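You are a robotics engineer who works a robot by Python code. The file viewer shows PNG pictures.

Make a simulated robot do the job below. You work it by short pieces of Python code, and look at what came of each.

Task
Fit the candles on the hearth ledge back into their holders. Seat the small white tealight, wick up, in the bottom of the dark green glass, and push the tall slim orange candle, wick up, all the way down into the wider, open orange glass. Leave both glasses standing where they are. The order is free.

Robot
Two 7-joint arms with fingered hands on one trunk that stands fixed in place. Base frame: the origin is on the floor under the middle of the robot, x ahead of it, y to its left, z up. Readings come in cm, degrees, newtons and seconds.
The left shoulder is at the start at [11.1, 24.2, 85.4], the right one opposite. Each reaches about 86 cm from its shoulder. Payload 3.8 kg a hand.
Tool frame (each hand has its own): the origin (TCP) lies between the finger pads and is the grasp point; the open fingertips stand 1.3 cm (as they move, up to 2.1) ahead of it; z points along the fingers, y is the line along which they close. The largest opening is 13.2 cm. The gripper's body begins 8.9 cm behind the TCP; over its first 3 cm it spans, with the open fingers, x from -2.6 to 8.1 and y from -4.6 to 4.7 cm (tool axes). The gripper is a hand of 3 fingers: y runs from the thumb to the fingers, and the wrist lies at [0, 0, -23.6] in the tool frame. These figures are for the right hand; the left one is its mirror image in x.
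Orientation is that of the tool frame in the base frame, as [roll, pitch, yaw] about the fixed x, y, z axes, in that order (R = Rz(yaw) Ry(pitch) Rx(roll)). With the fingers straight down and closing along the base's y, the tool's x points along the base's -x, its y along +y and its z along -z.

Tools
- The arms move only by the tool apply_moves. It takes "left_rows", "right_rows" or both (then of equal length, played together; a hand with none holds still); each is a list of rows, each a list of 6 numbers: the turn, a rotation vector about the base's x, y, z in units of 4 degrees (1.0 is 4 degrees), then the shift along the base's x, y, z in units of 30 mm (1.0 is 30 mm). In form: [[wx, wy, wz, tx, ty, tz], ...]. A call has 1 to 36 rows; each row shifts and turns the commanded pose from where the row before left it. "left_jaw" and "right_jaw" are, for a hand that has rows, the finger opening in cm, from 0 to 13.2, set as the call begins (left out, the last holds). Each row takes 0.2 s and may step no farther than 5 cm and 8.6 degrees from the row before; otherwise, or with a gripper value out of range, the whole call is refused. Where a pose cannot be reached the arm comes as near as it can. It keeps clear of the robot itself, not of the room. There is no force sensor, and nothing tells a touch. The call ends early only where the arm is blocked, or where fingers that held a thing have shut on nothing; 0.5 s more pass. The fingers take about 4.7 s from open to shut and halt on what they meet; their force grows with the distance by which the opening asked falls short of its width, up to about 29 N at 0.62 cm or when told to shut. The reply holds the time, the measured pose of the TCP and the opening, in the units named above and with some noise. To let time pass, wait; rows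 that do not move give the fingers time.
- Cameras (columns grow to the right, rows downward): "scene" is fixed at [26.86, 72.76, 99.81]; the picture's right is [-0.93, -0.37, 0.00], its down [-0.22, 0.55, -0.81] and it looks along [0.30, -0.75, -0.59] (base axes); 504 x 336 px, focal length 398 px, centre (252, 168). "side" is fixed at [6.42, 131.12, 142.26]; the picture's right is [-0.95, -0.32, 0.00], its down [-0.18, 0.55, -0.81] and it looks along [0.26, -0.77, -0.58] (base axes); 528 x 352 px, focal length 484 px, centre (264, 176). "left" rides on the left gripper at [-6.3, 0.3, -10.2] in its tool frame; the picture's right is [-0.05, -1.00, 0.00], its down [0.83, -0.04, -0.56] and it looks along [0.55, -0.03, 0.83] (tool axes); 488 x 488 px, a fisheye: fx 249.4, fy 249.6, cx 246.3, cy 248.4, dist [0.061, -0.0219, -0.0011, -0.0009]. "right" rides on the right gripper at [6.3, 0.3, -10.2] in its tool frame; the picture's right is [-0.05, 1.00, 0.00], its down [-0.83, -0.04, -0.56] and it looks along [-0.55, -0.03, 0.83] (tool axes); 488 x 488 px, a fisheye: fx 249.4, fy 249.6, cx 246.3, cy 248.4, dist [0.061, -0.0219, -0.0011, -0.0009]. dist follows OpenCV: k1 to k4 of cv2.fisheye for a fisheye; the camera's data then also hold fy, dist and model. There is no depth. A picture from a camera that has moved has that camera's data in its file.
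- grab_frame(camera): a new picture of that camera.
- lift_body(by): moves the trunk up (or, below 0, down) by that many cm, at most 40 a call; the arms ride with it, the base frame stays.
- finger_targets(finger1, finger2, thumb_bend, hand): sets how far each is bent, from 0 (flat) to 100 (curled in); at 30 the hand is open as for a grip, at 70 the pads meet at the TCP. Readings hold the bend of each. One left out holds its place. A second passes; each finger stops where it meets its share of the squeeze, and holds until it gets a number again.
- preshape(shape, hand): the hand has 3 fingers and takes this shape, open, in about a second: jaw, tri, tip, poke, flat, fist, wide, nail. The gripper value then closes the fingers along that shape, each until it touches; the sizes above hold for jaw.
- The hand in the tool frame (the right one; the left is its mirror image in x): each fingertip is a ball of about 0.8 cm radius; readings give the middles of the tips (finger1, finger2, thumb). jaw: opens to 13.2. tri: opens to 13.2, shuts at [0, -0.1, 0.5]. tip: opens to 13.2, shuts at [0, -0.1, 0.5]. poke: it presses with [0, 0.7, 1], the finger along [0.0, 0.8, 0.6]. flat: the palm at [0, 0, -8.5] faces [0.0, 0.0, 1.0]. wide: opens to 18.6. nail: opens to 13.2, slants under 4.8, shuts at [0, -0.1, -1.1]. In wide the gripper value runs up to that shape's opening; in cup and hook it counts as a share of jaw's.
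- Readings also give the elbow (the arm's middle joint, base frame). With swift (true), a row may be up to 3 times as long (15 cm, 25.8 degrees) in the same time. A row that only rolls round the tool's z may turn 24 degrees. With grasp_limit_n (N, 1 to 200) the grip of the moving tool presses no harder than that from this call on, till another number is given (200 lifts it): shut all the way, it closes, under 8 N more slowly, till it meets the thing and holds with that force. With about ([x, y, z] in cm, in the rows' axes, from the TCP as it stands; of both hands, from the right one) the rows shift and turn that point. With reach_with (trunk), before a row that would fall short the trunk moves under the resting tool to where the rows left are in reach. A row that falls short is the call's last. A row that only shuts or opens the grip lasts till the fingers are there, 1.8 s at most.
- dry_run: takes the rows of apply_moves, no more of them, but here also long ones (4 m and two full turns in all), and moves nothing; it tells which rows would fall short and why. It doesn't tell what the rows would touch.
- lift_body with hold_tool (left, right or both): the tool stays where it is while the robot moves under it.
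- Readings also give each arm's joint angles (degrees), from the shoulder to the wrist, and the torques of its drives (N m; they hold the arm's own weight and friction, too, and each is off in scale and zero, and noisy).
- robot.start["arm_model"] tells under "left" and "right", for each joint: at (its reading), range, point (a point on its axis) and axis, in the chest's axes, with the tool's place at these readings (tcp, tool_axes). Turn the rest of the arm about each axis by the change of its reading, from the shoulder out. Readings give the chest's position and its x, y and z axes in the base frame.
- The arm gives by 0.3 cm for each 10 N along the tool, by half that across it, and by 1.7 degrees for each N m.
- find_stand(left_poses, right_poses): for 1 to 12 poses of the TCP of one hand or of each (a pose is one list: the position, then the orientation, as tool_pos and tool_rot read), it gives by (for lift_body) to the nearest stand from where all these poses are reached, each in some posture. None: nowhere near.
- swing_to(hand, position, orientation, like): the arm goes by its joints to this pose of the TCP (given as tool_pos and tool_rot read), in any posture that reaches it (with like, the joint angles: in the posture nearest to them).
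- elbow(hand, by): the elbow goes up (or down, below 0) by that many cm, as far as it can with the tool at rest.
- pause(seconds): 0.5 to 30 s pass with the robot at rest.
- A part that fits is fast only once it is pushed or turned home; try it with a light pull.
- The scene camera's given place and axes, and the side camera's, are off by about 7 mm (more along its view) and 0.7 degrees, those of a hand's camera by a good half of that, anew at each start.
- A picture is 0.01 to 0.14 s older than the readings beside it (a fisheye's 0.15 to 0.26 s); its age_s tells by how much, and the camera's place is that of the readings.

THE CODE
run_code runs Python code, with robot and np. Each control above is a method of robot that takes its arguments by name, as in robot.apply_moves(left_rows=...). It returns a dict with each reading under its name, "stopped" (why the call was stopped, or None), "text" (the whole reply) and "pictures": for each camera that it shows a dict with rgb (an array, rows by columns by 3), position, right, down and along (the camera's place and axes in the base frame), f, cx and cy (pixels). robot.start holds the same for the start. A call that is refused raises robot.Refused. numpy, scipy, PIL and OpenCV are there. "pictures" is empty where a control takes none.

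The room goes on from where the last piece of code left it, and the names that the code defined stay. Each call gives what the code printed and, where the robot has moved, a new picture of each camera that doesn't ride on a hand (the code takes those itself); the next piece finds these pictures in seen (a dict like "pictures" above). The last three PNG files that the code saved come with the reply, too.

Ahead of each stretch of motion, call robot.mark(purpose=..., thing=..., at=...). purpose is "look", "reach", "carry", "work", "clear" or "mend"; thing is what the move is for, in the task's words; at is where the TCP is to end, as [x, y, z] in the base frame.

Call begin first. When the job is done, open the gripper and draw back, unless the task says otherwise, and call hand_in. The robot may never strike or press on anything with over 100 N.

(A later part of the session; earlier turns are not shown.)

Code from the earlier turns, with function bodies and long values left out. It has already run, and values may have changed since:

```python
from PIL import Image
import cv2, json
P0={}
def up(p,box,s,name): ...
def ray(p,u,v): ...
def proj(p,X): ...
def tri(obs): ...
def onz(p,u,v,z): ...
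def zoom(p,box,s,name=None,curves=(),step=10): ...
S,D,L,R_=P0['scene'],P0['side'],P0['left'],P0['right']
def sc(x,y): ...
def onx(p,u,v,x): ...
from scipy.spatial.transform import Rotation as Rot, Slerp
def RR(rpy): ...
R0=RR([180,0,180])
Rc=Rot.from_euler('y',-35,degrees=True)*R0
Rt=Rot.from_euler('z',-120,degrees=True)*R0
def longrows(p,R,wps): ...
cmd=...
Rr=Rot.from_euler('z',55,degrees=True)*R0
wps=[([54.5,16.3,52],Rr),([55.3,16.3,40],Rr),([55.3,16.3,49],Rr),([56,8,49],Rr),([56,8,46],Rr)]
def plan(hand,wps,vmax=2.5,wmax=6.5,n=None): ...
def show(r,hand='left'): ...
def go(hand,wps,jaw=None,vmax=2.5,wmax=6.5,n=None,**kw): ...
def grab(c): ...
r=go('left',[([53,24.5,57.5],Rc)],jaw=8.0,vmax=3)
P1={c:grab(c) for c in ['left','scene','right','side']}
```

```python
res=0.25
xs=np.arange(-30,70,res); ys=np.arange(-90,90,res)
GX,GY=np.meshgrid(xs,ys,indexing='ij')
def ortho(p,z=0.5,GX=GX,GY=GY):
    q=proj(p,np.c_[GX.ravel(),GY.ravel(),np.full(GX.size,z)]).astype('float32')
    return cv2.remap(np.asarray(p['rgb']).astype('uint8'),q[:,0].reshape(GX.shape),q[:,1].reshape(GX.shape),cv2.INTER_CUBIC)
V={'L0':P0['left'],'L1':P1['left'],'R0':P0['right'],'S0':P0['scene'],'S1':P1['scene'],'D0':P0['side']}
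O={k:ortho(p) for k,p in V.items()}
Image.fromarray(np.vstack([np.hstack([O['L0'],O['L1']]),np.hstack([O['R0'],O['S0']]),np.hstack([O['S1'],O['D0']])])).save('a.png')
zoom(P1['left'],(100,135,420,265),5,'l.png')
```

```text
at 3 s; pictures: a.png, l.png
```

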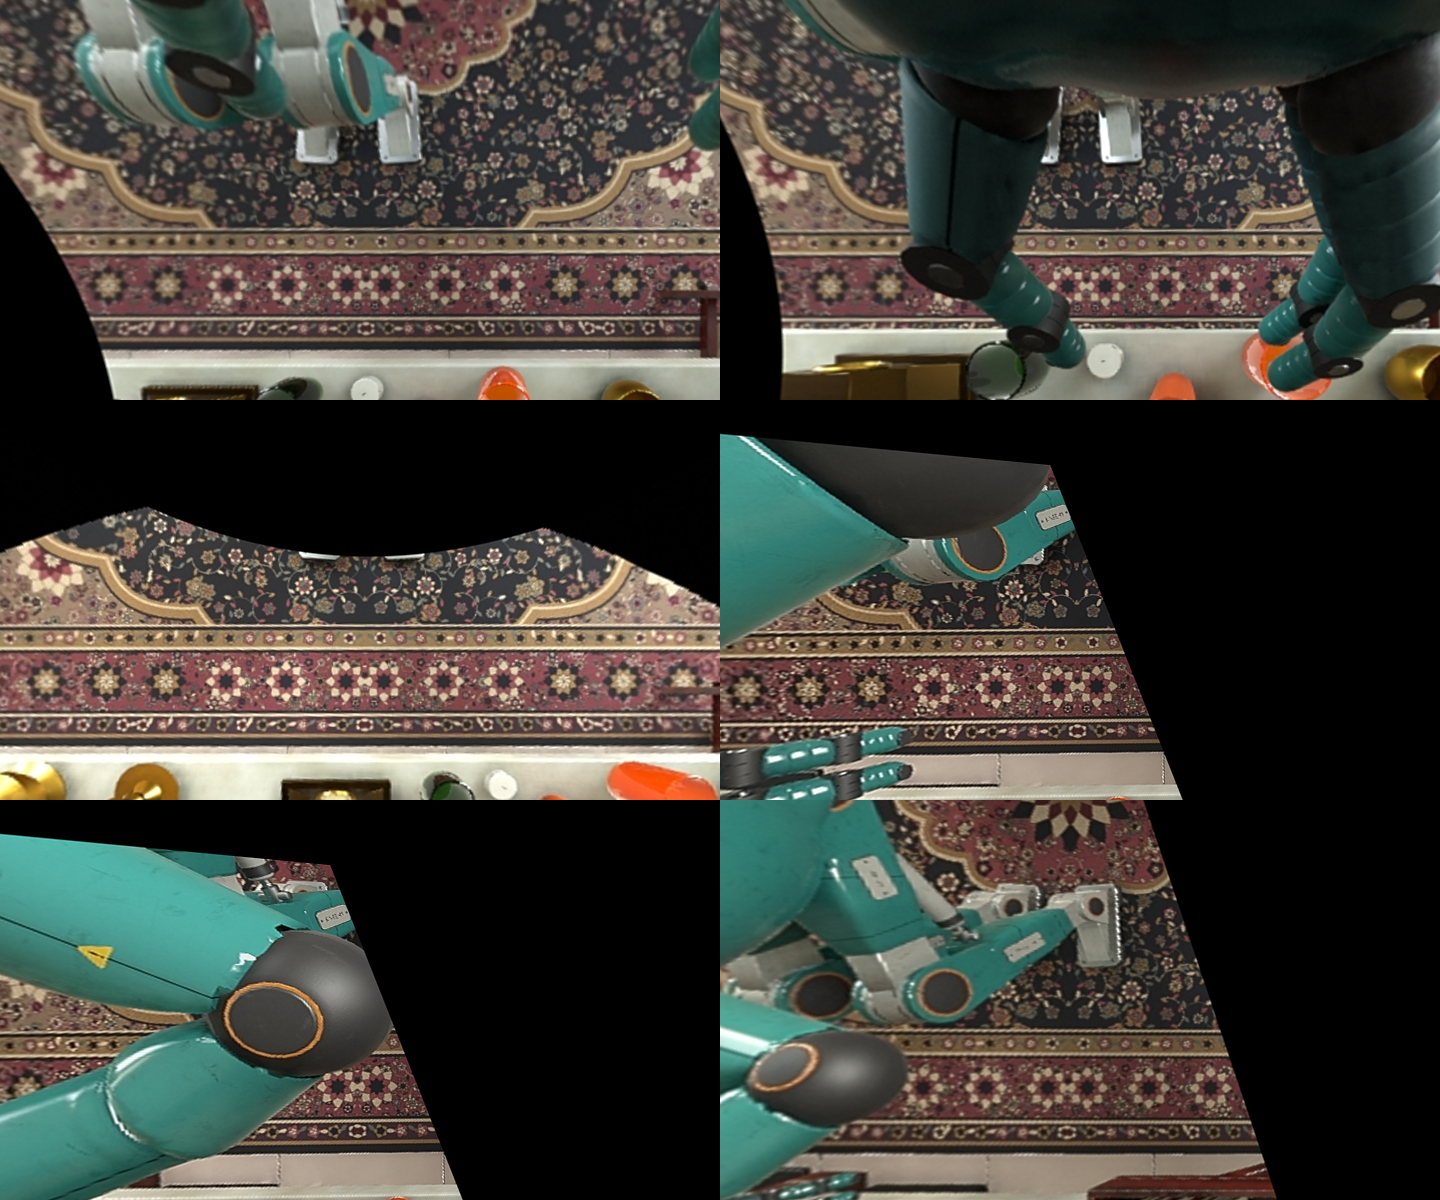

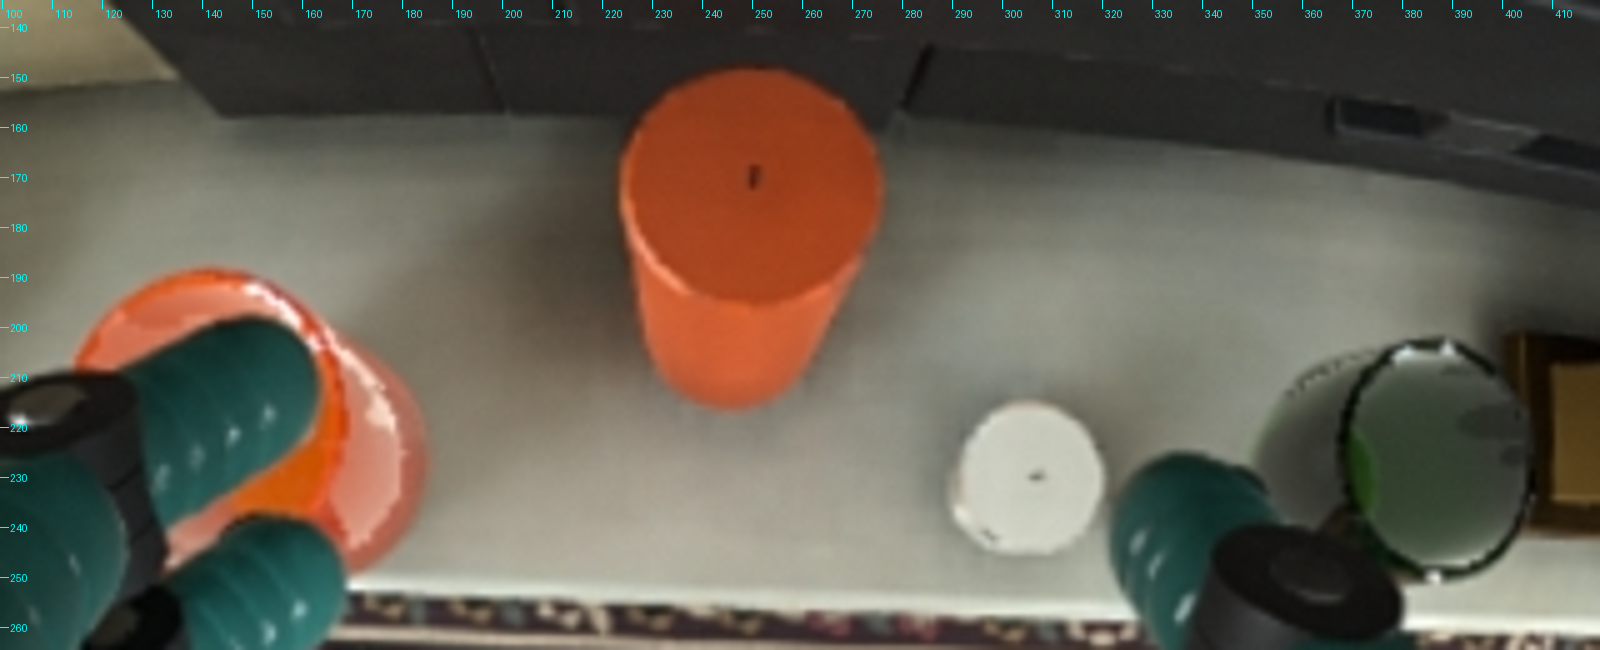

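```python
from scipy.optimize import least_squares
def gray(a): 
    g=cv2.cvtColor(a,cv2.COLOR_RGB2GRAY).astype('float32'); return cv2.GaussianBlur(g,(0,0),1.2)
def rugmatch(ka,kb,h=18,sr=12,thr=.88):
    A,B=gray(O[ka]),gray(O[kb]); out=[]
    for i in range(h+sr,335,30):
        for j in range(h+sr,720-h-sr,36):
            T=A[i-h:i+h+1,j-h:j+h+1]
            if T.std()<12 or T.min()<5: continue
            M=cv2.matchTemplate(B[i-h-sr:i+h+sr+1,j-h-sr:j+h+sr+1],T,cv2.TM_CCOEFF_NORMED)
            a,b=np.unravel_index(M.argmax(),M.shape)
            if M[a,b]<thr or min(a,b)==0 or max(a,b)==2*sr: continue
            ca=M[a-1,b]-2*M[a,b]+M[a+1,b]; cb=M[a,b-1]-2*M[a,b]+M[a,b+1]
            if min(-ca,-cb)<.02: continue
            da=.5*(M[a-1,b]-M[a+1,b])/ca; db=.5*(M[a,b-1]-M[a,b+1])/cb
            Xa=[xs[i],ys[j],.5]; Xb=[xs[i]+(a+da-sr)*res,ys[j]+(b+db-sr)*res,.5]
            out.append(np.r_[proj(V[ka],Xa)[0],proj(V[kb],Xb)[0]])
    return np.array(out)
RM={}
for a,b in [('L0','L1'),('L0','R0'),('R0','L1'),('R0','S0'),('L0','S0'),('L0','D0')]:
    RM[a,b]=rugmatch(a,b); print(a,b,len(RM[a,b]))
def Z(box,s,pts): return np.array(pts,float)/s+np.array(box)-.5
E=[]
z=lambda pts:Z((100,135),5,pts)
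E+=[('L1','ctop',z([(752,67),(620,188),(883,185),(755,305),(660,103),(845,100),(850,268),(660,275)])),('L1','cbot',z([(730,409),(680,396),(778,395)])),
('L1','ttop',z([(1031,401),(1105,476),(1031,554),(957,478)])),('L1','grim',z([(1432,338),(1338,450),(1537,465),(1440,583),(1365,372),(1505,375),(1512,548)])),('L1','orim',z([(210,267),(78,355),(130,295),(290,298),(347,420),(322,510)]))]
z=lambda pts:Z((300,140),7,pts)
E+=[('R0','ttop',z([(448,146),(511,215),(447,283),(387,215)])),('R0','grim',z([(215,187),(322,285),(205,396),(111,298)])),('R0','ctop',z([(845,411),(899,470),(780,465),(880,526)])),('R0','orim',z([(1110,222),(1158,290),(1060,423),(1007,355),(1130,375),(1040,265)])),('R0','cbot',z([(569,335),(590,285),(635,263)]))]
z=lambda pts:Z((210,0),6,pts)
E+=[('L0','ttop',z([(862,141),(937,215),(885,267),(811,197)])),('L0','grim',z([(1210,155),(1147,215),(1255,346),(1313,280)])),('L0','orim',z([(200,152),(55,30),(347,20),(100,122),(305,115)])),('L0','cbot',z([(522,45),(550,92),(605,110)]))]
z=lambda pts:Z((150,150),7,pts)
E+=[('S0','ctop',z([(262,285),(179,342),(343,335),(258,393)])),('S0','ttop',z([(520,416),(456,462),(582,460),(518,505)])),('S0','grim',z([(608,119),(518,172),(698,172),(608,224)])),('S0','orim',z([(222,636),(81,742),(339,722),(200,830)])),('S0','cbot',z([(330,677),(360,657)]))]
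def rays(p,uv):
    uv=np.atleast_2d(uv)
    xd=(uv[:,0]-p['cx'])/p['f']; yd=(uv[:,1]-p['cy'])/p.get('fy',p['f'])
    if p.get('model')=='fisheye':
        td=np.hypot(xd,yd);k=p['dist'];t=td
        for _ in range(10): t=td/(1+k[0]*t**2+k[1]*t**4+k[2]*t**6+k[3]*t**8)
        s=np.sin(t)/np.maximum(td,1e-9); c=np.c_[xd*s,yd*s,np.cos(t)]
    else: c=np.c_[xd,yd,np.ones(len(xd))]
    d=c@np.array([p['right'],p['down'],p['along']]); return d/np.linalg.norm(d,axis=1)[:,None]
def onzs(p,uv,z):
    d=rays(p,uv); return p['position']+d*((z-p['position'][2])/d[:,2])[:,None]
def corr(p,m):
    A=np.array([p['right'],p['down'],p['along']]).T
    q=dict(p); q['position']=p['position']+A@m[:3]; B=A@Rot.from_rotvec(m[3:],degrees=True).as_matrix()
    q['right'],q['down'],q['along']=B.T; return q
def circ(c,n=60):
    t=np.linspace(0,2*np.pi,n,endpoint=False); return np.c_[c[0]+c[3]*np.cos(t),c[1]+c[3]*np.sin(t),np.full(n,c[2])]
def cres(p,c,uv):
    f=lambda uv:np.linalg.norm(onzs(p,uv,c[2])[:,:2]-c[:2],axis=1)-c[3]
    f0=f(uv); g=np.hypot(f(uv+[.1,0])-f0,f(uv+[0,.1])-f0)/.1
    return f0/g
par={'mL':np.zeros(6),'mR':np.zeros(6),'mS':np.zeros(6),'mD':np.zeros(6),'rug':np.array([.5]),
 'ctop':np.array([59,23.5,50.2,2.2]),'cbot':np.array([38.]),'ttop':np.array([55.3,16.3,40,1.9]),'grim':np.array([56,8,44.5,2.6]),'orim':np.array([55.3,34,47,3.2])}
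def cams(P): return {k:corr(p,P['m'+k[0]]+P.get('v'+k,0)) for k,p in V.items()}
def getc(P,n):
    if n=='cbot': return np.r_[P['ctop'][:2],P['cbot'],P['ctop'][3]]
    return P[n]
extra=[]
def solve():
    global par,C
    for k in V:
        if k[0] in 'LR': par.setdefault('v'+k,np.zeros(6))
    keys=list(par); idx=np.cumsum([0]+[len(par[k]) for k in keys])
    un=lambda x:{k:x[idx[i]:idx[i+1]] for i,k in enumerate(keys)}
    def f(x):
        P=un(x);C=cams(P);r=[]
        for k in 'LR': r.append(P['m'+k]/.3)
        for k in 'SD': r.append(P['m'+k]/np.array([.5,.5,1,.5,.5,.5]))
        for k in P:
            if k[0]=='v': r.append(P[k]/np.array([.04]*3+[.08]*3))
        r.append((P['rug']-.5)/.5)
        for (a,b),m in RM.items():
            if len(m): r.append((proj(C[b],onzs(C[a],m[:,:2],P['rug'][0]))-m[:,2:]).ravel()/.4)
        for k,n,uv in E: r.append(cres(C[k],getc(P,n),uv)/.4)
        for e in extra: r.append(e(P,C))
        return np.concatenate(r)
    s=least_squares(f,np.concatenate([par[k] for k in keys]),loss='soft_l1',f_scale=1.5)
    par=un(s.x); C=cams(par); sd=un(np.sqrt(np.diag(np.linalg.pinv(s.jac.T@s.jac))))
    for k in keys:
        if k[0]!='v': print(k,par[k].round(2),'+-',sd[k].round(2))
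    print('rms',np.sqrt((s.fun**2).mean()))
solve()
for k,n,uv in E: print(k,n,cres(C[k],getc(par,n),uv).round(1))
```

```text
L0 L1 58
L0 R0 97
R0 L1 47
R0 S0 22
L0 S0 16
L0 D0 1
mL [-0.07 -0.   -0.05 -0.37  0.12 -0.06] +- [0.22 0.12 0.13 0.13 0.09 0.13]
mR [-0.04 -0.   -0.12 -0.4   0.12 -0.  ] +- [0.22 0.15 0.16 0.13 0.12 0.14]
mS [ 0.07  0.23  0.64 -0.8   0.18  0.42] +- [0.2  0.21 0.33 0.08 0.13 0.11]
mD [ 0.14 -0.05  0.11  0.18  0.51 -0.12] +- [0.5  0.48 0.99 0.2  0.24 0.5 ]
rug [0.3] +- [0.34]
ctop [59.09 24.05 49.61  2.17] +- [0.14 0.22 0.19 0.02]
cbot [38.22] +- [0.23]
ttop [55.44 16.49 39.6   1.92] +- [0.14 0.22 0.22 0.02]
grim [55.94  8.03 44.63  2.77] +- [0.14 0.22 0.2  0.02]
orim [55.08 34.47 46.71  3.08] +- [0.14 0.23 0.19 0.02]
rms 0.994389982820308
L1 ctop [-0.6  0.2  0.4 -0.9 -0.8  0.5 -0.   0.3]
L1 cbot [-0.2  0.5 -0.3]
L1 ttop [ 0.  -0.2 -0.3  0. ]
L1 grim [-0.   0.  -0.1  0.3 -0.3  0.2  0.1]
L1 orim [ 0.4 -0.4 -0.2 -0.3 -0.   0.2]
R0 ttop [1.  0.3 0.2 0. ]
R0 grim [-0.5 -0.1  0.3 -0. ]
R0 ctop [ 0.3 -0.1 -0.4  0.2]
R0 orim [-0.1 -0.1  0.1 -0.2 -0.3 -0.7]
R0 cbot [ 0.1  0.1 -0.3]
L0 ttop [-0.1  0.1 -0.2 -0.5]
L0 grim [-0.   0.1 -0.6 -0.1]
L0 orim [-0.1  0.3  0.3  0.4 -0.1]
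L0 cbot [ 0.2  0.4 -0.3]
S0 ctop [0.1 0.1 0.2 0.2]
S0 ttop [ 0.  -0.   0.2  0.3]
S0 grim [-0.3  0.2  0.7  0.1]
S0 orim [-0.1  0.4 -0.1 -0.1]
S0 cbot [-0.1 -0.1]
at 3 s; pictures: none, as the robot has not moved
```

```python
print(P1['side']['read']['left_tool_pos'],P1['side']['read']['left_tool_rot'],P1['left']['read']['left_tool_pos'])
print(tri([(C['S0'],158.8,187.8),(C['R0'],439.2,236.8),(C['L1'],208.5,108)]))
print(tri([(C['S0'],257.8,75.8),(C['R0'],146.5,249.8)]))
print(tri([(C['S0'],128.2,282.8),(C['R0'],434,210.5),(C['L1'],143.8,158)]))
def fitzr(c,obs,x0):
    s=least_squares(lambda x:np.concatenate([cres(C[k],np.r_[c[:2],x],uv) for k,uv in obs]),x0); return s.x.round(2),s.fun.round(1)
print('green floor',fitzr(par['grim'],[('R0',Z((300,140),7,[(218,215),(205,250),(178,274),(145,282)])),('L1',Z((100,135),5,[(1376,490),(1368,450)]))],[39,2]))
print('orange floor',fitzr(par['orim'],[('L0',Z((210,0),6,[(200,47),(140,68),(265,66),(120,100),(288,95)]))],[39,2.6]))
zoom(P1['scene'],(160,80,290,260),6,'a.png')
zoom(P1['right'],(280,100,488,240),6,'r.png')
```

```text
Traceback (most recent call last):
  File "code10", line 2, in <module>
    print(P1['side']['read']['left_tool_pos'],P1['side']['read']['left_tool_rot'],P1['left']['read']['left_tool_pos'])
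          ~~~~~~~~~~~~~~~~~~^^^^^^^^^^^^^^^^^
KeyError: 'left_tool_pos'
at 3 s; pictures: none, as the robot has not moved
```

```python
print(P1['left']['read'])
def toolpose(p):
    # tool pose from the left camera's reported pose
    A0=np.array([P0['left'][k] for k in('right','down','along')]).T
    Rs=RR(robot.start['left_tool_rot']).as_matrix()
    A=np.array([p[k] for k in('right','down','along')]).T
    Rm=A@A0.T@Rs
    return (p['position']-Rm@np.array([-6.3,.3,-10.2])).round(2),Rot.from_matrix(Rm).as_euler('xyz',degrees=True).round(2)
print(toolpose(P0['left']),toolpose(P1['left']))
for i in range(5): print(toolpose(grab('left')))
print(tri([(C['S0'],158.8,187.8),(C['R0'],439.2,236.8),(C['L1'],208.5,108)]))
print(tri([(C['S0'],257.8,75.8),(C['R0'],146.5,249.8)]))
print(tri([(C['S0'],128.2,282.8),(C['R0'],434,210.5),(C['L1'],143.8,158)]))
def fitzr(c,obs,x0):
    s=least_squares(lambda x:np.concatenate([cres(C[k],np.r_[c[:2],x],uv) for k,uv in obs]),x0); return s.x.round(2),s.fun.round(1)
print('green floor',fitzr(par['grim'],[('R0',Z((300,140),7,[(218,215),(205,250),(178,274),(145,282)])),('L1',Z((100,135),5,[(1376,490),(1368,450)]))],[39,2]))
print('orange floor',fitzr(par['orim'],[('L0',Z((210,0),6,[(200,47),(140,68),(265,66),(120,100),(288,95)]))],[39,2.6]))
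zoom(P1['scene'],(160,80,290,260),6,'a.png')
zoom(P1['right'],(280,100,488,240),6,'r.png')
```

```text
{'stopped': None, 'taken': ''}
(array([35.52, 33.03, 72.6 ]), array([-180. ,    0. , -179.9])) (array([53.03, 24.31, 57.62]), array([179.93,  35.2 , 179.81]))
(array([53.03, 24.31, 57.62]), array([179.93,  35.2 , 179.81]))
(array([53.03, 24.31, 57.62]), array([179.93,  35.2 , 179.81]))
(array([53.03, 24.31, 57.62]), array([179.93,  35.2 , 179.81]))
(array([53.03, 24.31, 57.62]), array([179.93,  35.2 , 179.81]))
(array([53.03, 24.31, 57.62]), array([179.93,  35.2 , 179.81]))
(array([62.46, 27.36, 53.64]), [0.03, 0.04, 0.06])
(array([ 62.26, -22.61,  54.22]), [0.04, 0.04])
(array([64.56, 38.16, 38.78]), [0.16, 0.08, 0.17])
green floor (array([38.44,  1.89]), array([ 0.1, -0.1, -0.1, -0. ,  0.1,  0. ]))
orange floor (array([38.98,  2.32]), array([-0.2,  0.2,  0. , -0.1,  0.1]))
at 3 s; pictures: a.png, r.png
```

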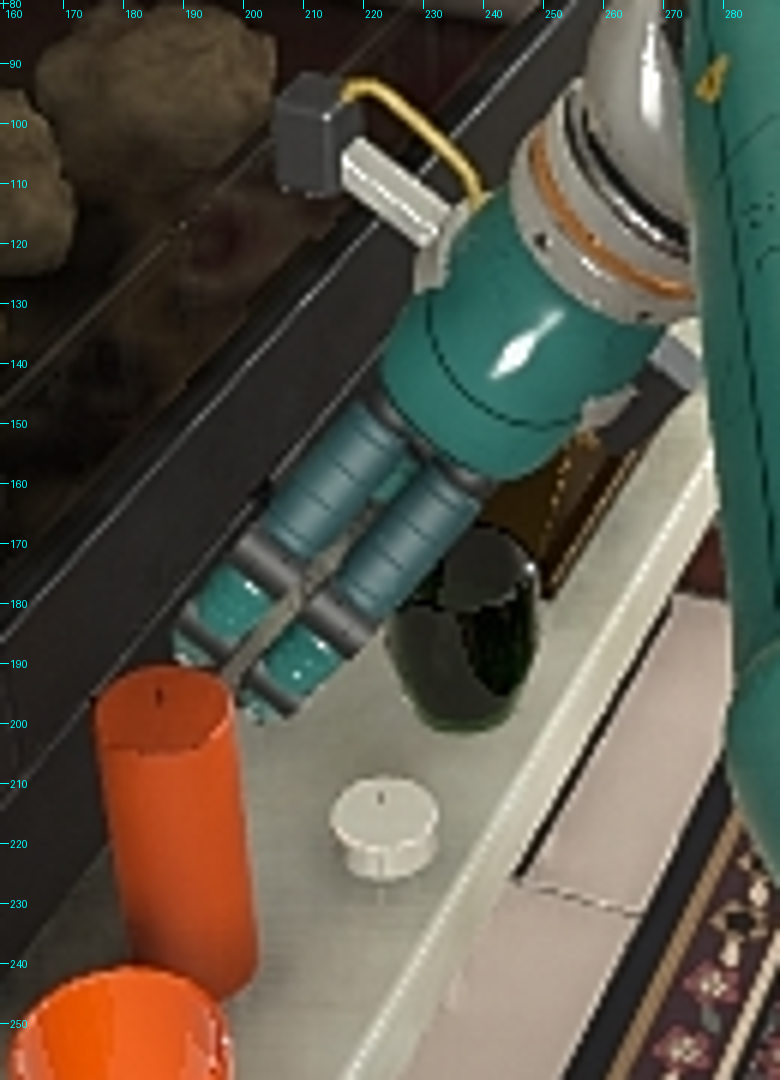

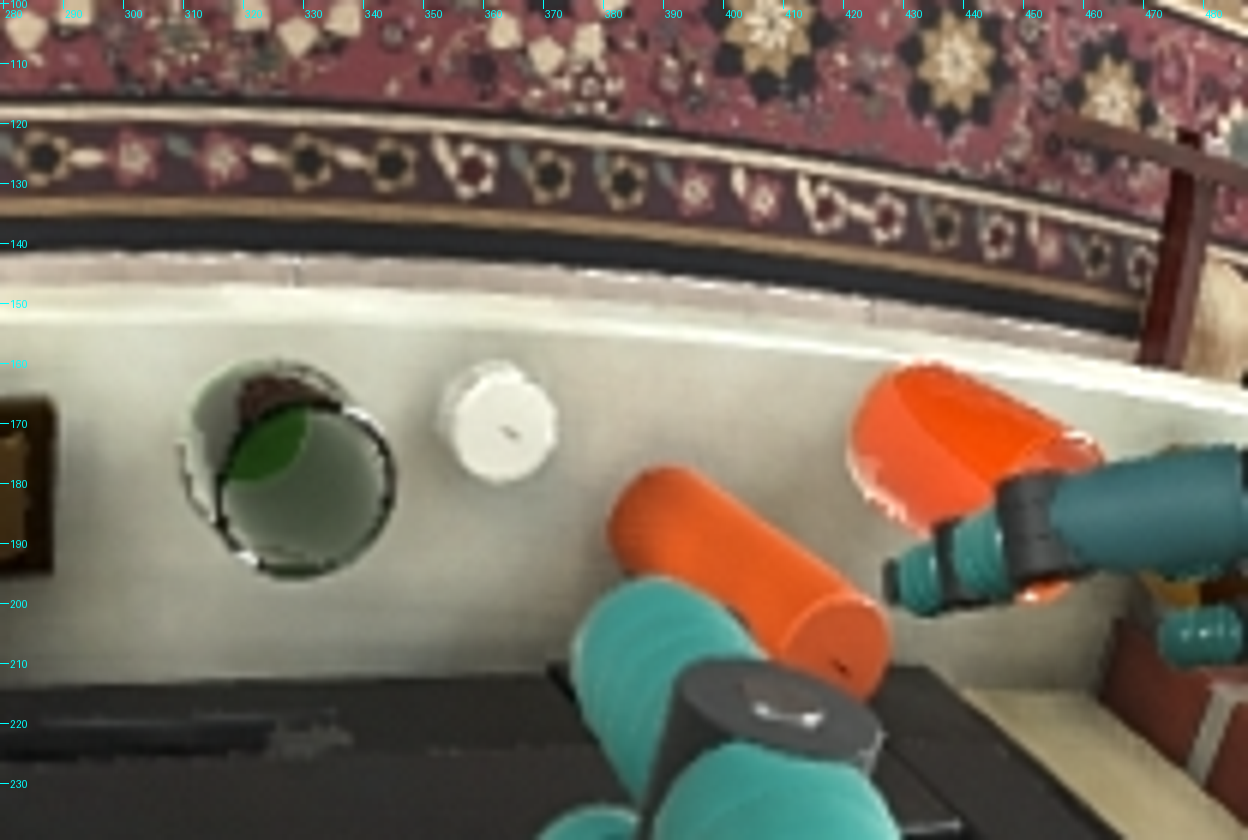

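```python
robot.mark(purpose='reach',thing='tall slim orange candle',at=[58.8,24.05,48.55])
r=go('left',[([58.8,24.1,48.55],Rc)],jaw=6.5,vmax=2)
P2={c:grab(c) for c in ['left','scene','right']}
print(toolpose(P2['left']))
V['L2']=P2['left']
zoom(corr(P2['left'],par['mL']),(80,120,420,360),4,'l.png',curves=[circ(par[k]) for k in('ctop','ttop','grim','orim')],step=20)
zoom(P2['scene'],(140,110,270,310),5,'a.png')
```

```text
stopped None t 4.7
  tool_pos [58.95, 24.07, 48.53]
  tool_rot [179.9, 35.1, 179.7]
  finger_gap 6.39
  bend [51.0, 51.0, 51.0]
  fingertips [[-1.24, 4.03, 0.49], [1.22, 4.01, 0.56], [0.08, -4.1, 0.42]]
  joint angles [58.6, 60.2, -33.4, 116.3, 26.3, -73.4, 148.6]
  joint torques [8.35, 6.38, 5.05, 3.74, -0.64, 0.42, 0.09]
  elbow [26.34, 46.93, 67.99]
  chest [8.3, 0.02, 87.35]
(array([58.94, 23.99, 48.64]), array([179.9 ,  35.05, 179.86]))
at 5 s; pictures: scene, side, l.png, a.png
```

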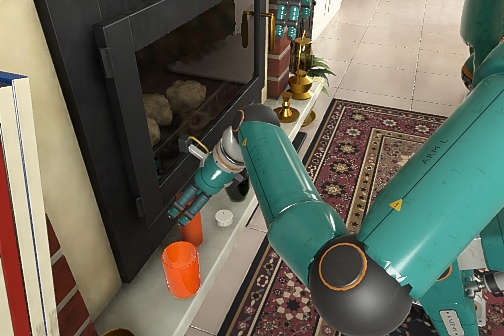

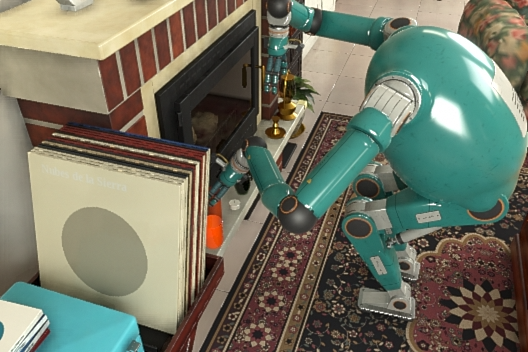

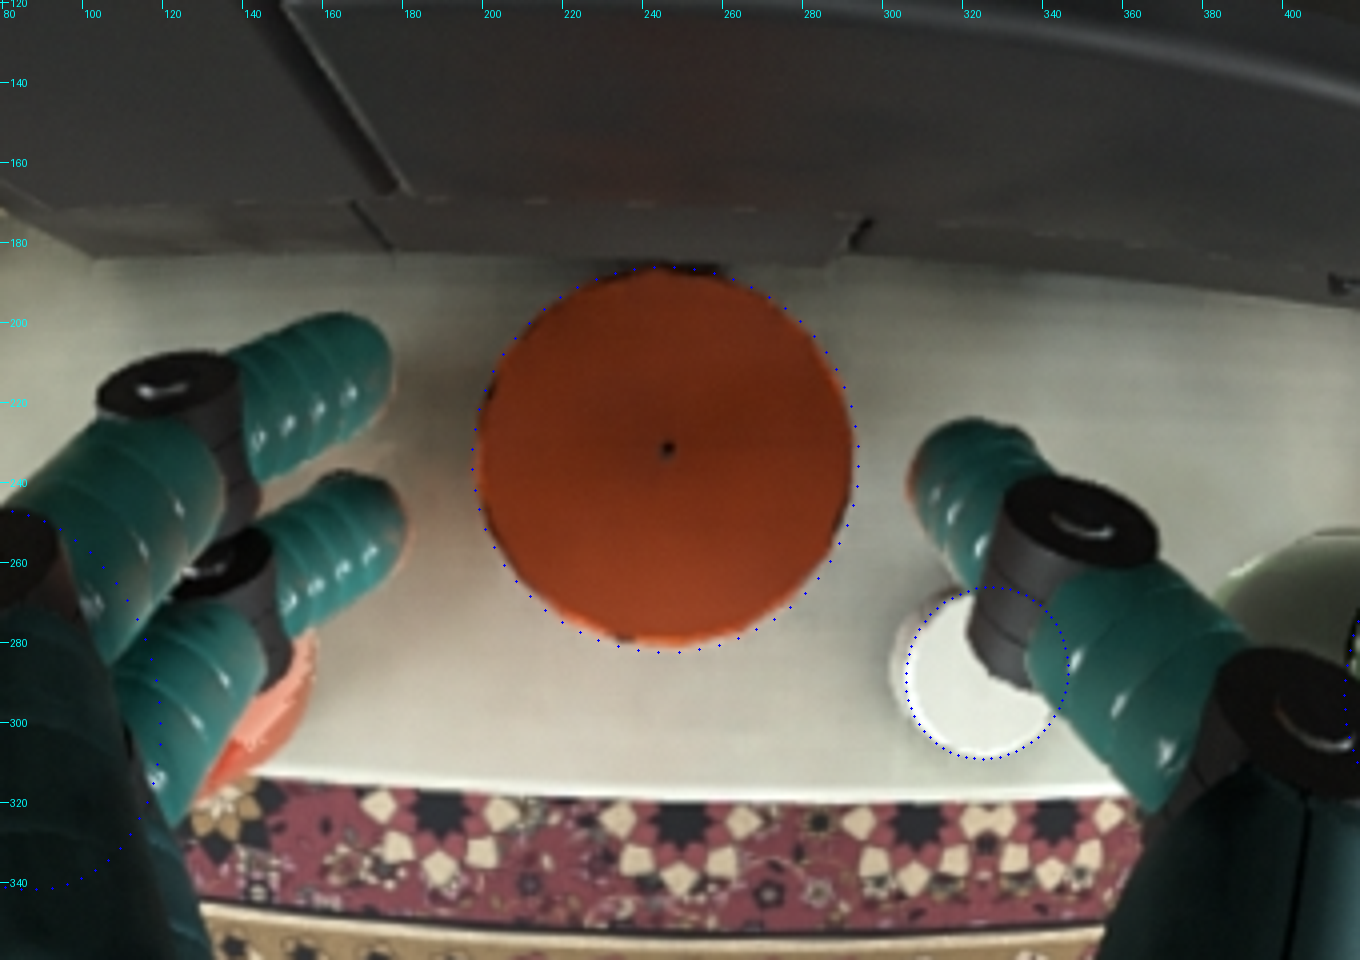

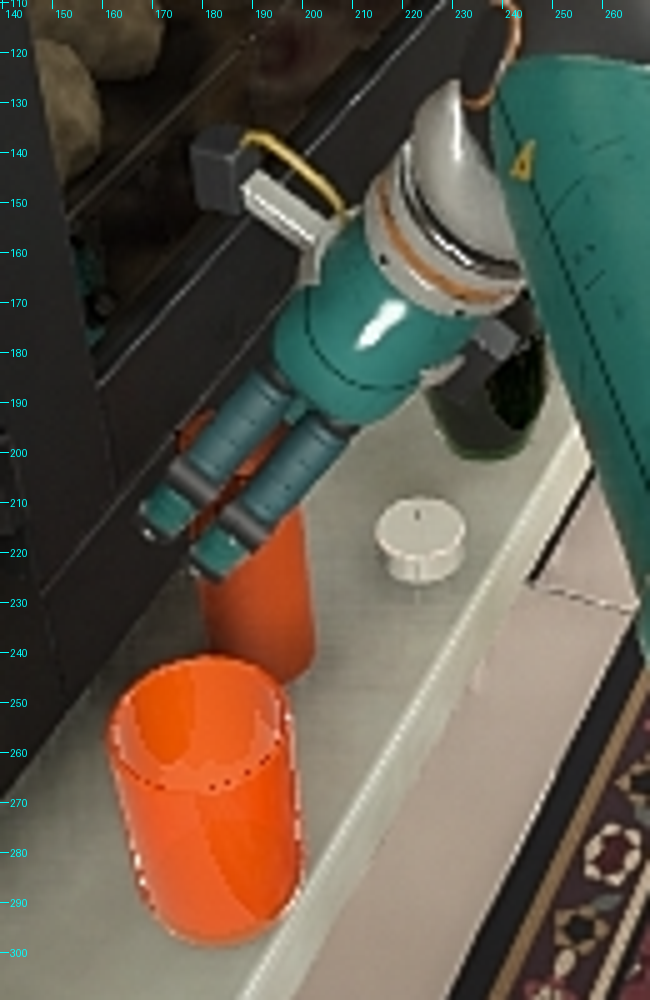

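```python
E+=[('L2','ctop',Z((80,120),4,[(660,268),(475,460),(853,460),(665,647)])),('L2','ttop',Z((80,120),4,[(905,678),(982,758),(928,735)]))]
r=robot.apply_moves(left_rows=[[0]*6],left_jaw=0,grasp_limit_n=12); show(r)
P3={c:grab(c) for c in ['left','scene','right']}
print(toolpose(P3['left']))
zoom(corr(P3['left'],par['mL']),(80,120,420,360),4,'l.png',curves=[circ(par[k]) for k in('ctop','ttop','grim','orim')],step=20)
zoom(P3['scene'],(140,110,270,310),5,'a.png')
```

```text
stopped None t 6.5
  tool_pos [58.94, 24.09, 48.53]
  tool_rot [179.9, 35.2, 179.7]
  finger_gap 3.85
  bend [59.0, 59.0, 58.0]
  fingertips [[-1.19, 2.7, 0.46], [1.17, 2.67, 0.48], [0.06, -2.63, 0.36]]
  joint angles [58.6, 60.3, -33.4, 116.3, 26.2, -73.4, 148.7]
  joint torques [8.59, 6.08, 5.25, 3.63, -0.64, 0.41, 0.0]
  elbow [26.34, 46.93, 67.99]
  chest [8.3, 0.02, 87.35]
(array([58.92, 24.01, 48.63]), array([179.89,  35.06, 179.88]))
at 7 s; pictures: scene, side, l.png, a.png
```

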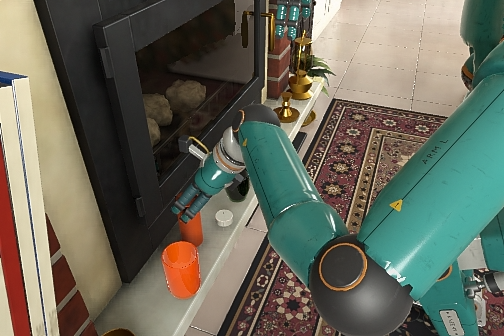

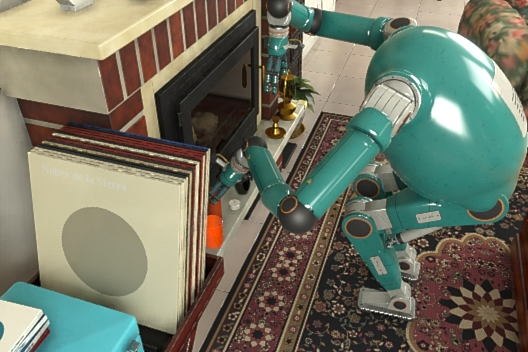

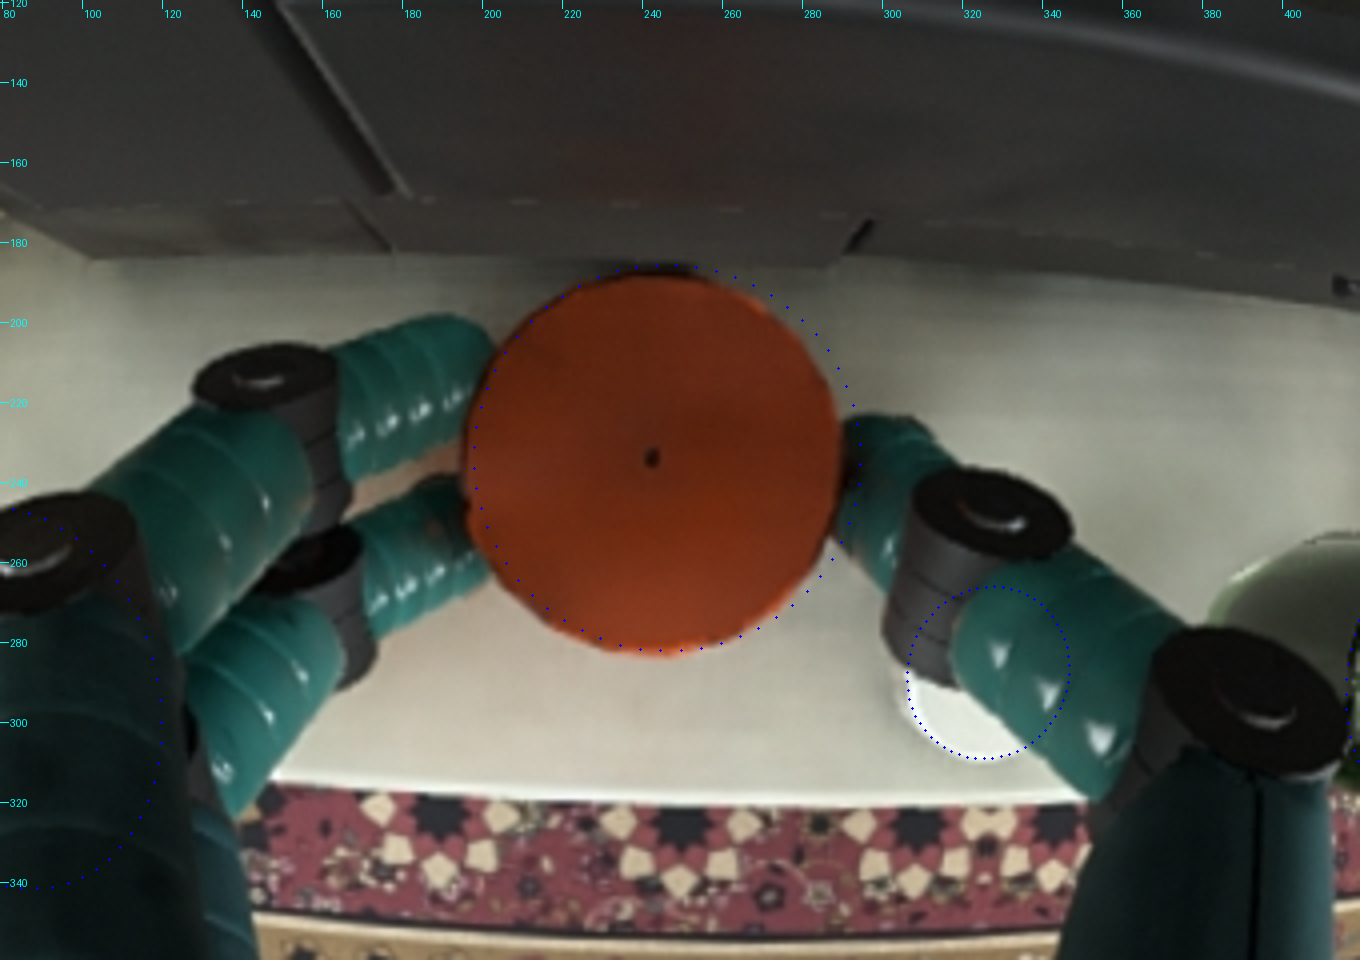

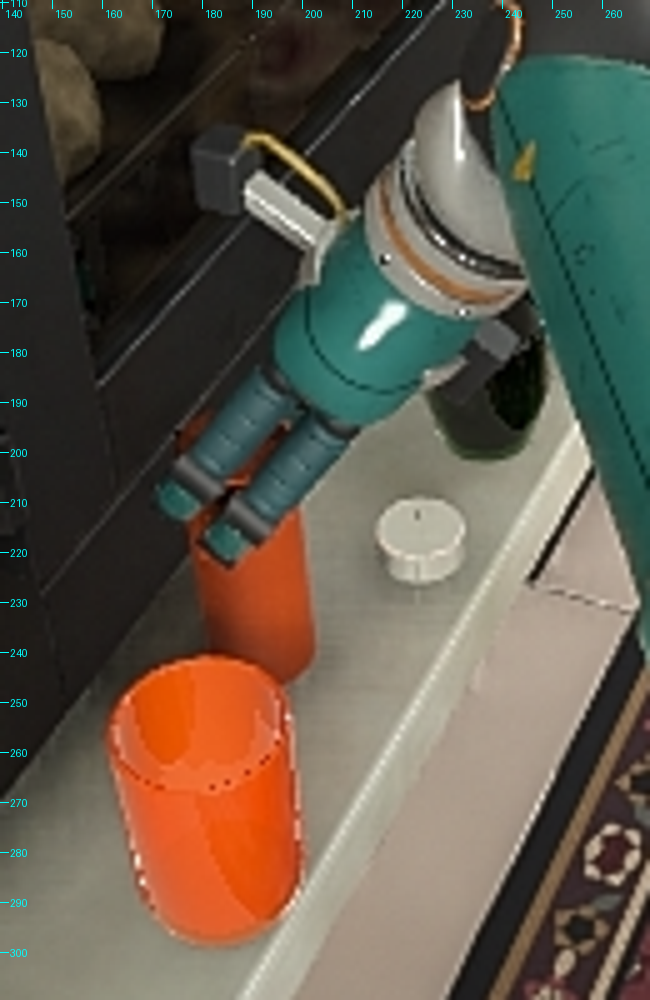

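```python
robot.mark(purpose='carry',thing='tall slim orange candle',at=[54.85,34.4,58.6])
r=go('left',[([58.6,24.3,52],Rc),([58,25.3,56.5],Rc),([57,27.5,59],Rc),([55.7,31.5,59.4],Rc),([54.85,34.4,58.6],Rc)],vmax=2)
P4={c:grab(c) for c in ['left','scene','right','side']}
print(toolpose(P4['left']))
zoom(corr(P4['left'],par['mL']),(80,120,460,360),4,'l.png',curves=[circ(par[k]) for k in('ttop','grim','orim')],step=20)
zoom(P4['scene'],(120,110,250,310),6,'a.png')
zoom(P4['right'],(400,140,488,260),9,'r.png')
```

```text
stopped None t 9.4
  tool_pos [54.86, 34.25, 58.65]
  tool_rot [179.9, 35.2, 179.7]
  finger_gap 3.76
  bend [59.0, 59.0, 59.0]
  fingertips [[-1.19, 2.7, 0.46], [1.17, 2.67, 0.48], [0.06, -2.63, 0.36]]
  joint angles [39.3, 86.5, -8.7, 128.0, 48.2, -64.8, 147.0]
  joint torques [6.02, 9.92, 6.48, 1.95, -0.6, 0.57, 0.05]
  elbow [19.6, 54.98, 80.54]
  chest [8.46, -0.07, 87.19]
(array([54.95, 34.22, 58.61]), array([179.93,  35.14, 179.72]))
at 9 s; pictures: scene, side, l.png, a.png, r.png
```

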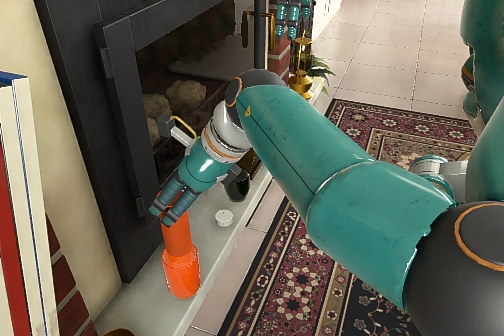

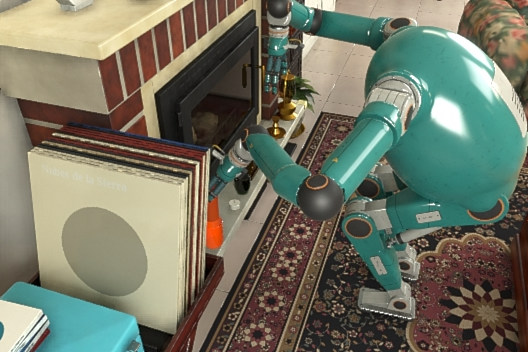

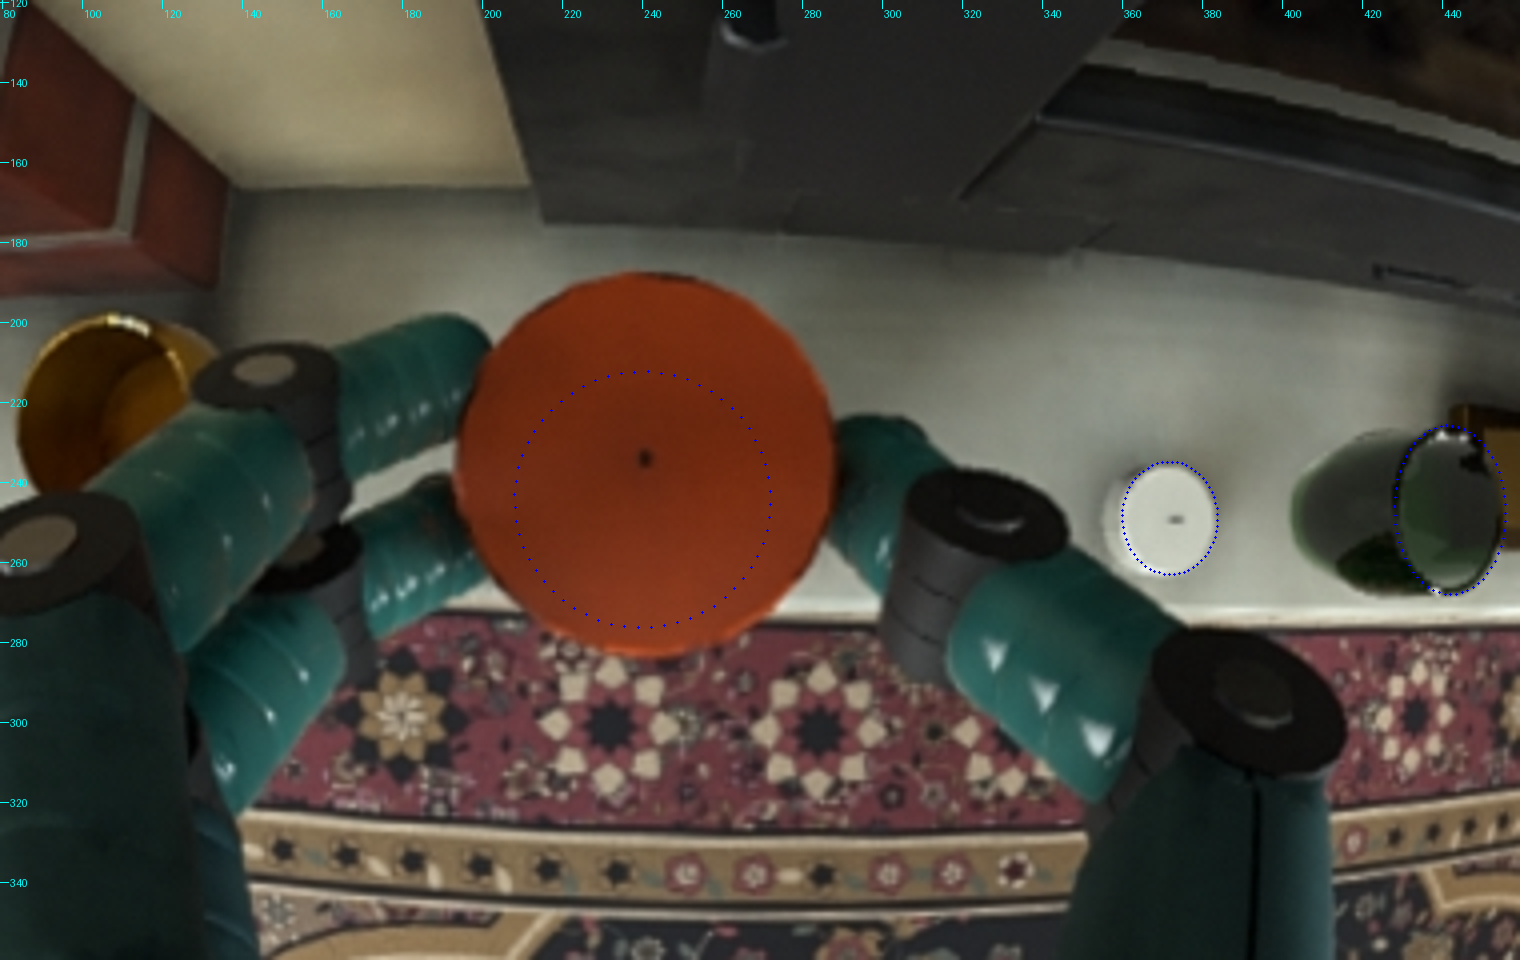

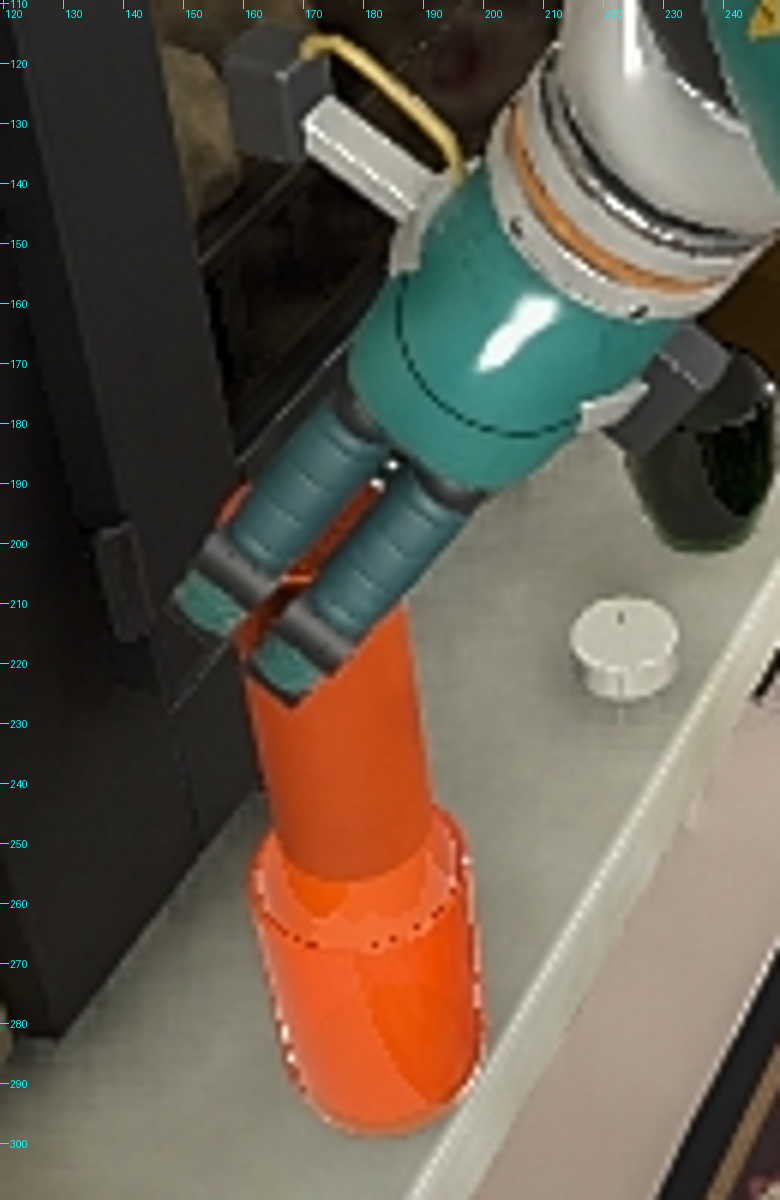

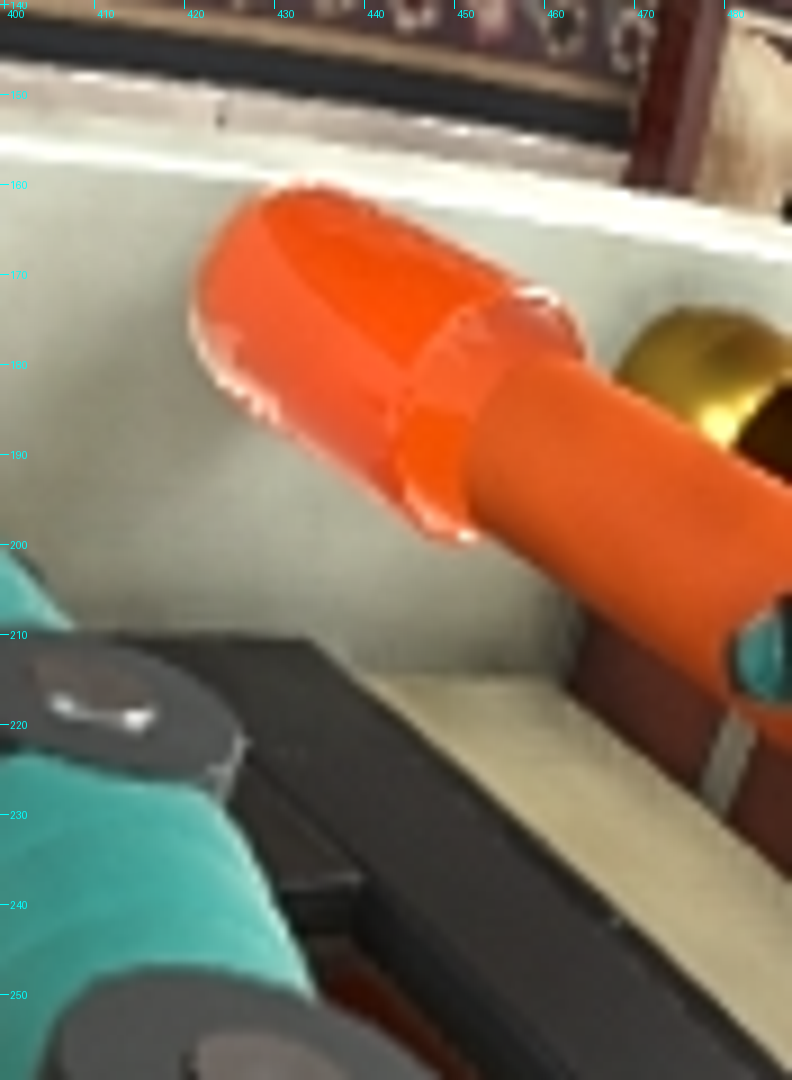

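```python
import inspect
V['L4']=P4['left'];V['R4']=P4['right']
for k in('L2','L4','R4'): O[k]=ortho(V[k])
for a,b in [('L0','L2'),('L0','L4'),('R0','R4')]:
    RM[a,b]=rugmatch(a,b)[::(3 if b=='R4' else 1)]; print(a,b,len(RM[a,b]))
E+=[('L4','ttop',Z((80,120),4,[(1169,464),(1122,518),(1217,518),(1169,575)])),('L4','grim',Z((80,120),4,[(1448,426),(1392,510),(1504,510),(1450,595)])),
    ('R4','orim',Z((400,140),9,[(528,285),(585,355),(455,544),(392,450)]))]
def solve():
    global par,C
    for k in V:
        if k[0] in 'LR': par.setdefault('v'+k,np.zeros(6))
    keys=list(par); idx=np.cumsum([0]+[len(par[k]) for k in keys])
    un=lambda x:{k:x[idx[i]:idx[i+1]] for i,k in enumerate(keys)}
    def f(x):
        P=un(x);C=cams(P);r=[]
        for k in 'LR': r.append(P['m'+k]/.3)
        for k in 'SD': r.append(P['m'+k]/np.array([.5,.5,1,.5,.5,.5]))
        for k in P:
            if k[0]=='v': r.append(P[k]/np.array([.06]*3+[.1]*3))
        r.append((P['rug']-.5)/.5)
        for (a,b),m in RM.items():
            if len(m): r.append((proj(C[b],onzs(C[a],m[:,:2],P['rug'][0]))-m[:,2:]).ravel()/.4)
        for k,n,uv in E: r.append(cres(C[k],getc(P,n),uv)/.4)
        for e in extra: r.append(e(P,C))
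        return np.concatenate(r)
    s=least_squares(f,np.concatenate([par[k] for k in keys]),loss='soft_l1',f_scale=1.5)
    par=un(s.x); C=cams(par); sd=un(np.sqrt(np.diag(np.linalg.pinv(s.jac.T@s.jac))))
    for k in keys:
        if k[0]!='v': print(k,par[k].round(2),'+-',sd[k].round(2))
    print('rms',np.sqrt((s.fun**2).mean()))
solve()
def fitc(obs,x0,rad):
    s=least_squares(lambda x:np.concatenate([cres(p,np.r_[x,rad],uv) for p,uv in obs]),x0); return s.x.round(2),s.fun.round(1)
rad=par['ctop'][3]
print('top',fitc([(C['L4'],Z((80,120),4,[(645,271),(454,463),(836,463),(647,656)]))],[55,34,60],rad))
b,_=fitc([(C['S0'],Z((120,110),6,[(285,860),(310,877),(345,882),(390,873),(420,850)])),(C['R4'],Z((400,140),9,[(465,480),(472,435),(497,385),(535,360)]))],[55,34,48],rad);print('bottom',b,_)
zoom(corr(P4['scene'],par['mS']),(140,180,220,310),8,'a.png',curves=[circ(np.r_[b,rad]),circ(par['orim'])])
zoom(C['R4'],(410,150,488,220),10,'r.png',curves=[circ(np.r_[b,rad]),circ(par['orim'])])
```

```text
L0 L2 35
L0 L4 63
R0 R4 36
mL [-0.08 -0.01 -0.07 -0.21  0.05 -0.01] +- [0.22 0.12 0.13 0.1  0.08 0.12]
mR [-0.08 -0.   -0.09 -0.41  0.15  0.03] +- [0.22 0.15 0.16 0.12 0.11 0.13]
mS [-0.02  0.3   0.59 -0.79  0.2   0.42] +- [0.2  0.21 0.32 0.08 0.12 0.11]
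mD [ 0.14 -0.04  0.1   0.15  0.49 -0.12] +- [0.5  0.48 0.99 0.2  0.24 0.49]
rug [0.2] +- [0.32]
ctop [59.17 24.09 49.51  2.16] +- [0.13 0.22 0.18 0.02]
cbot [38.1] +- [0.21]
ttop [55.5  16.51 39.51  1.92] +- [0.14 0.22 0.2  0.02]
grim [56.01  8.02 44.52  2.78] +- [0.14 0.22 0.19 0.02]
orim [55.15 34.53 46.63  3.09] +- [0.14 0.22 0.19 0.02]
rms 0.8331131111912716
top (array([55.08, 34.54, 59.59]), array([ 0.2, -0.2, -0.2,  0.2]))
bottom [55.22 34.43 48.26] [ 0.1 -0.  -0.2  0.1  0.1 -0.  -0.1  0.2 -0.2]
at 9 s; pictures: a.png, r.png
```

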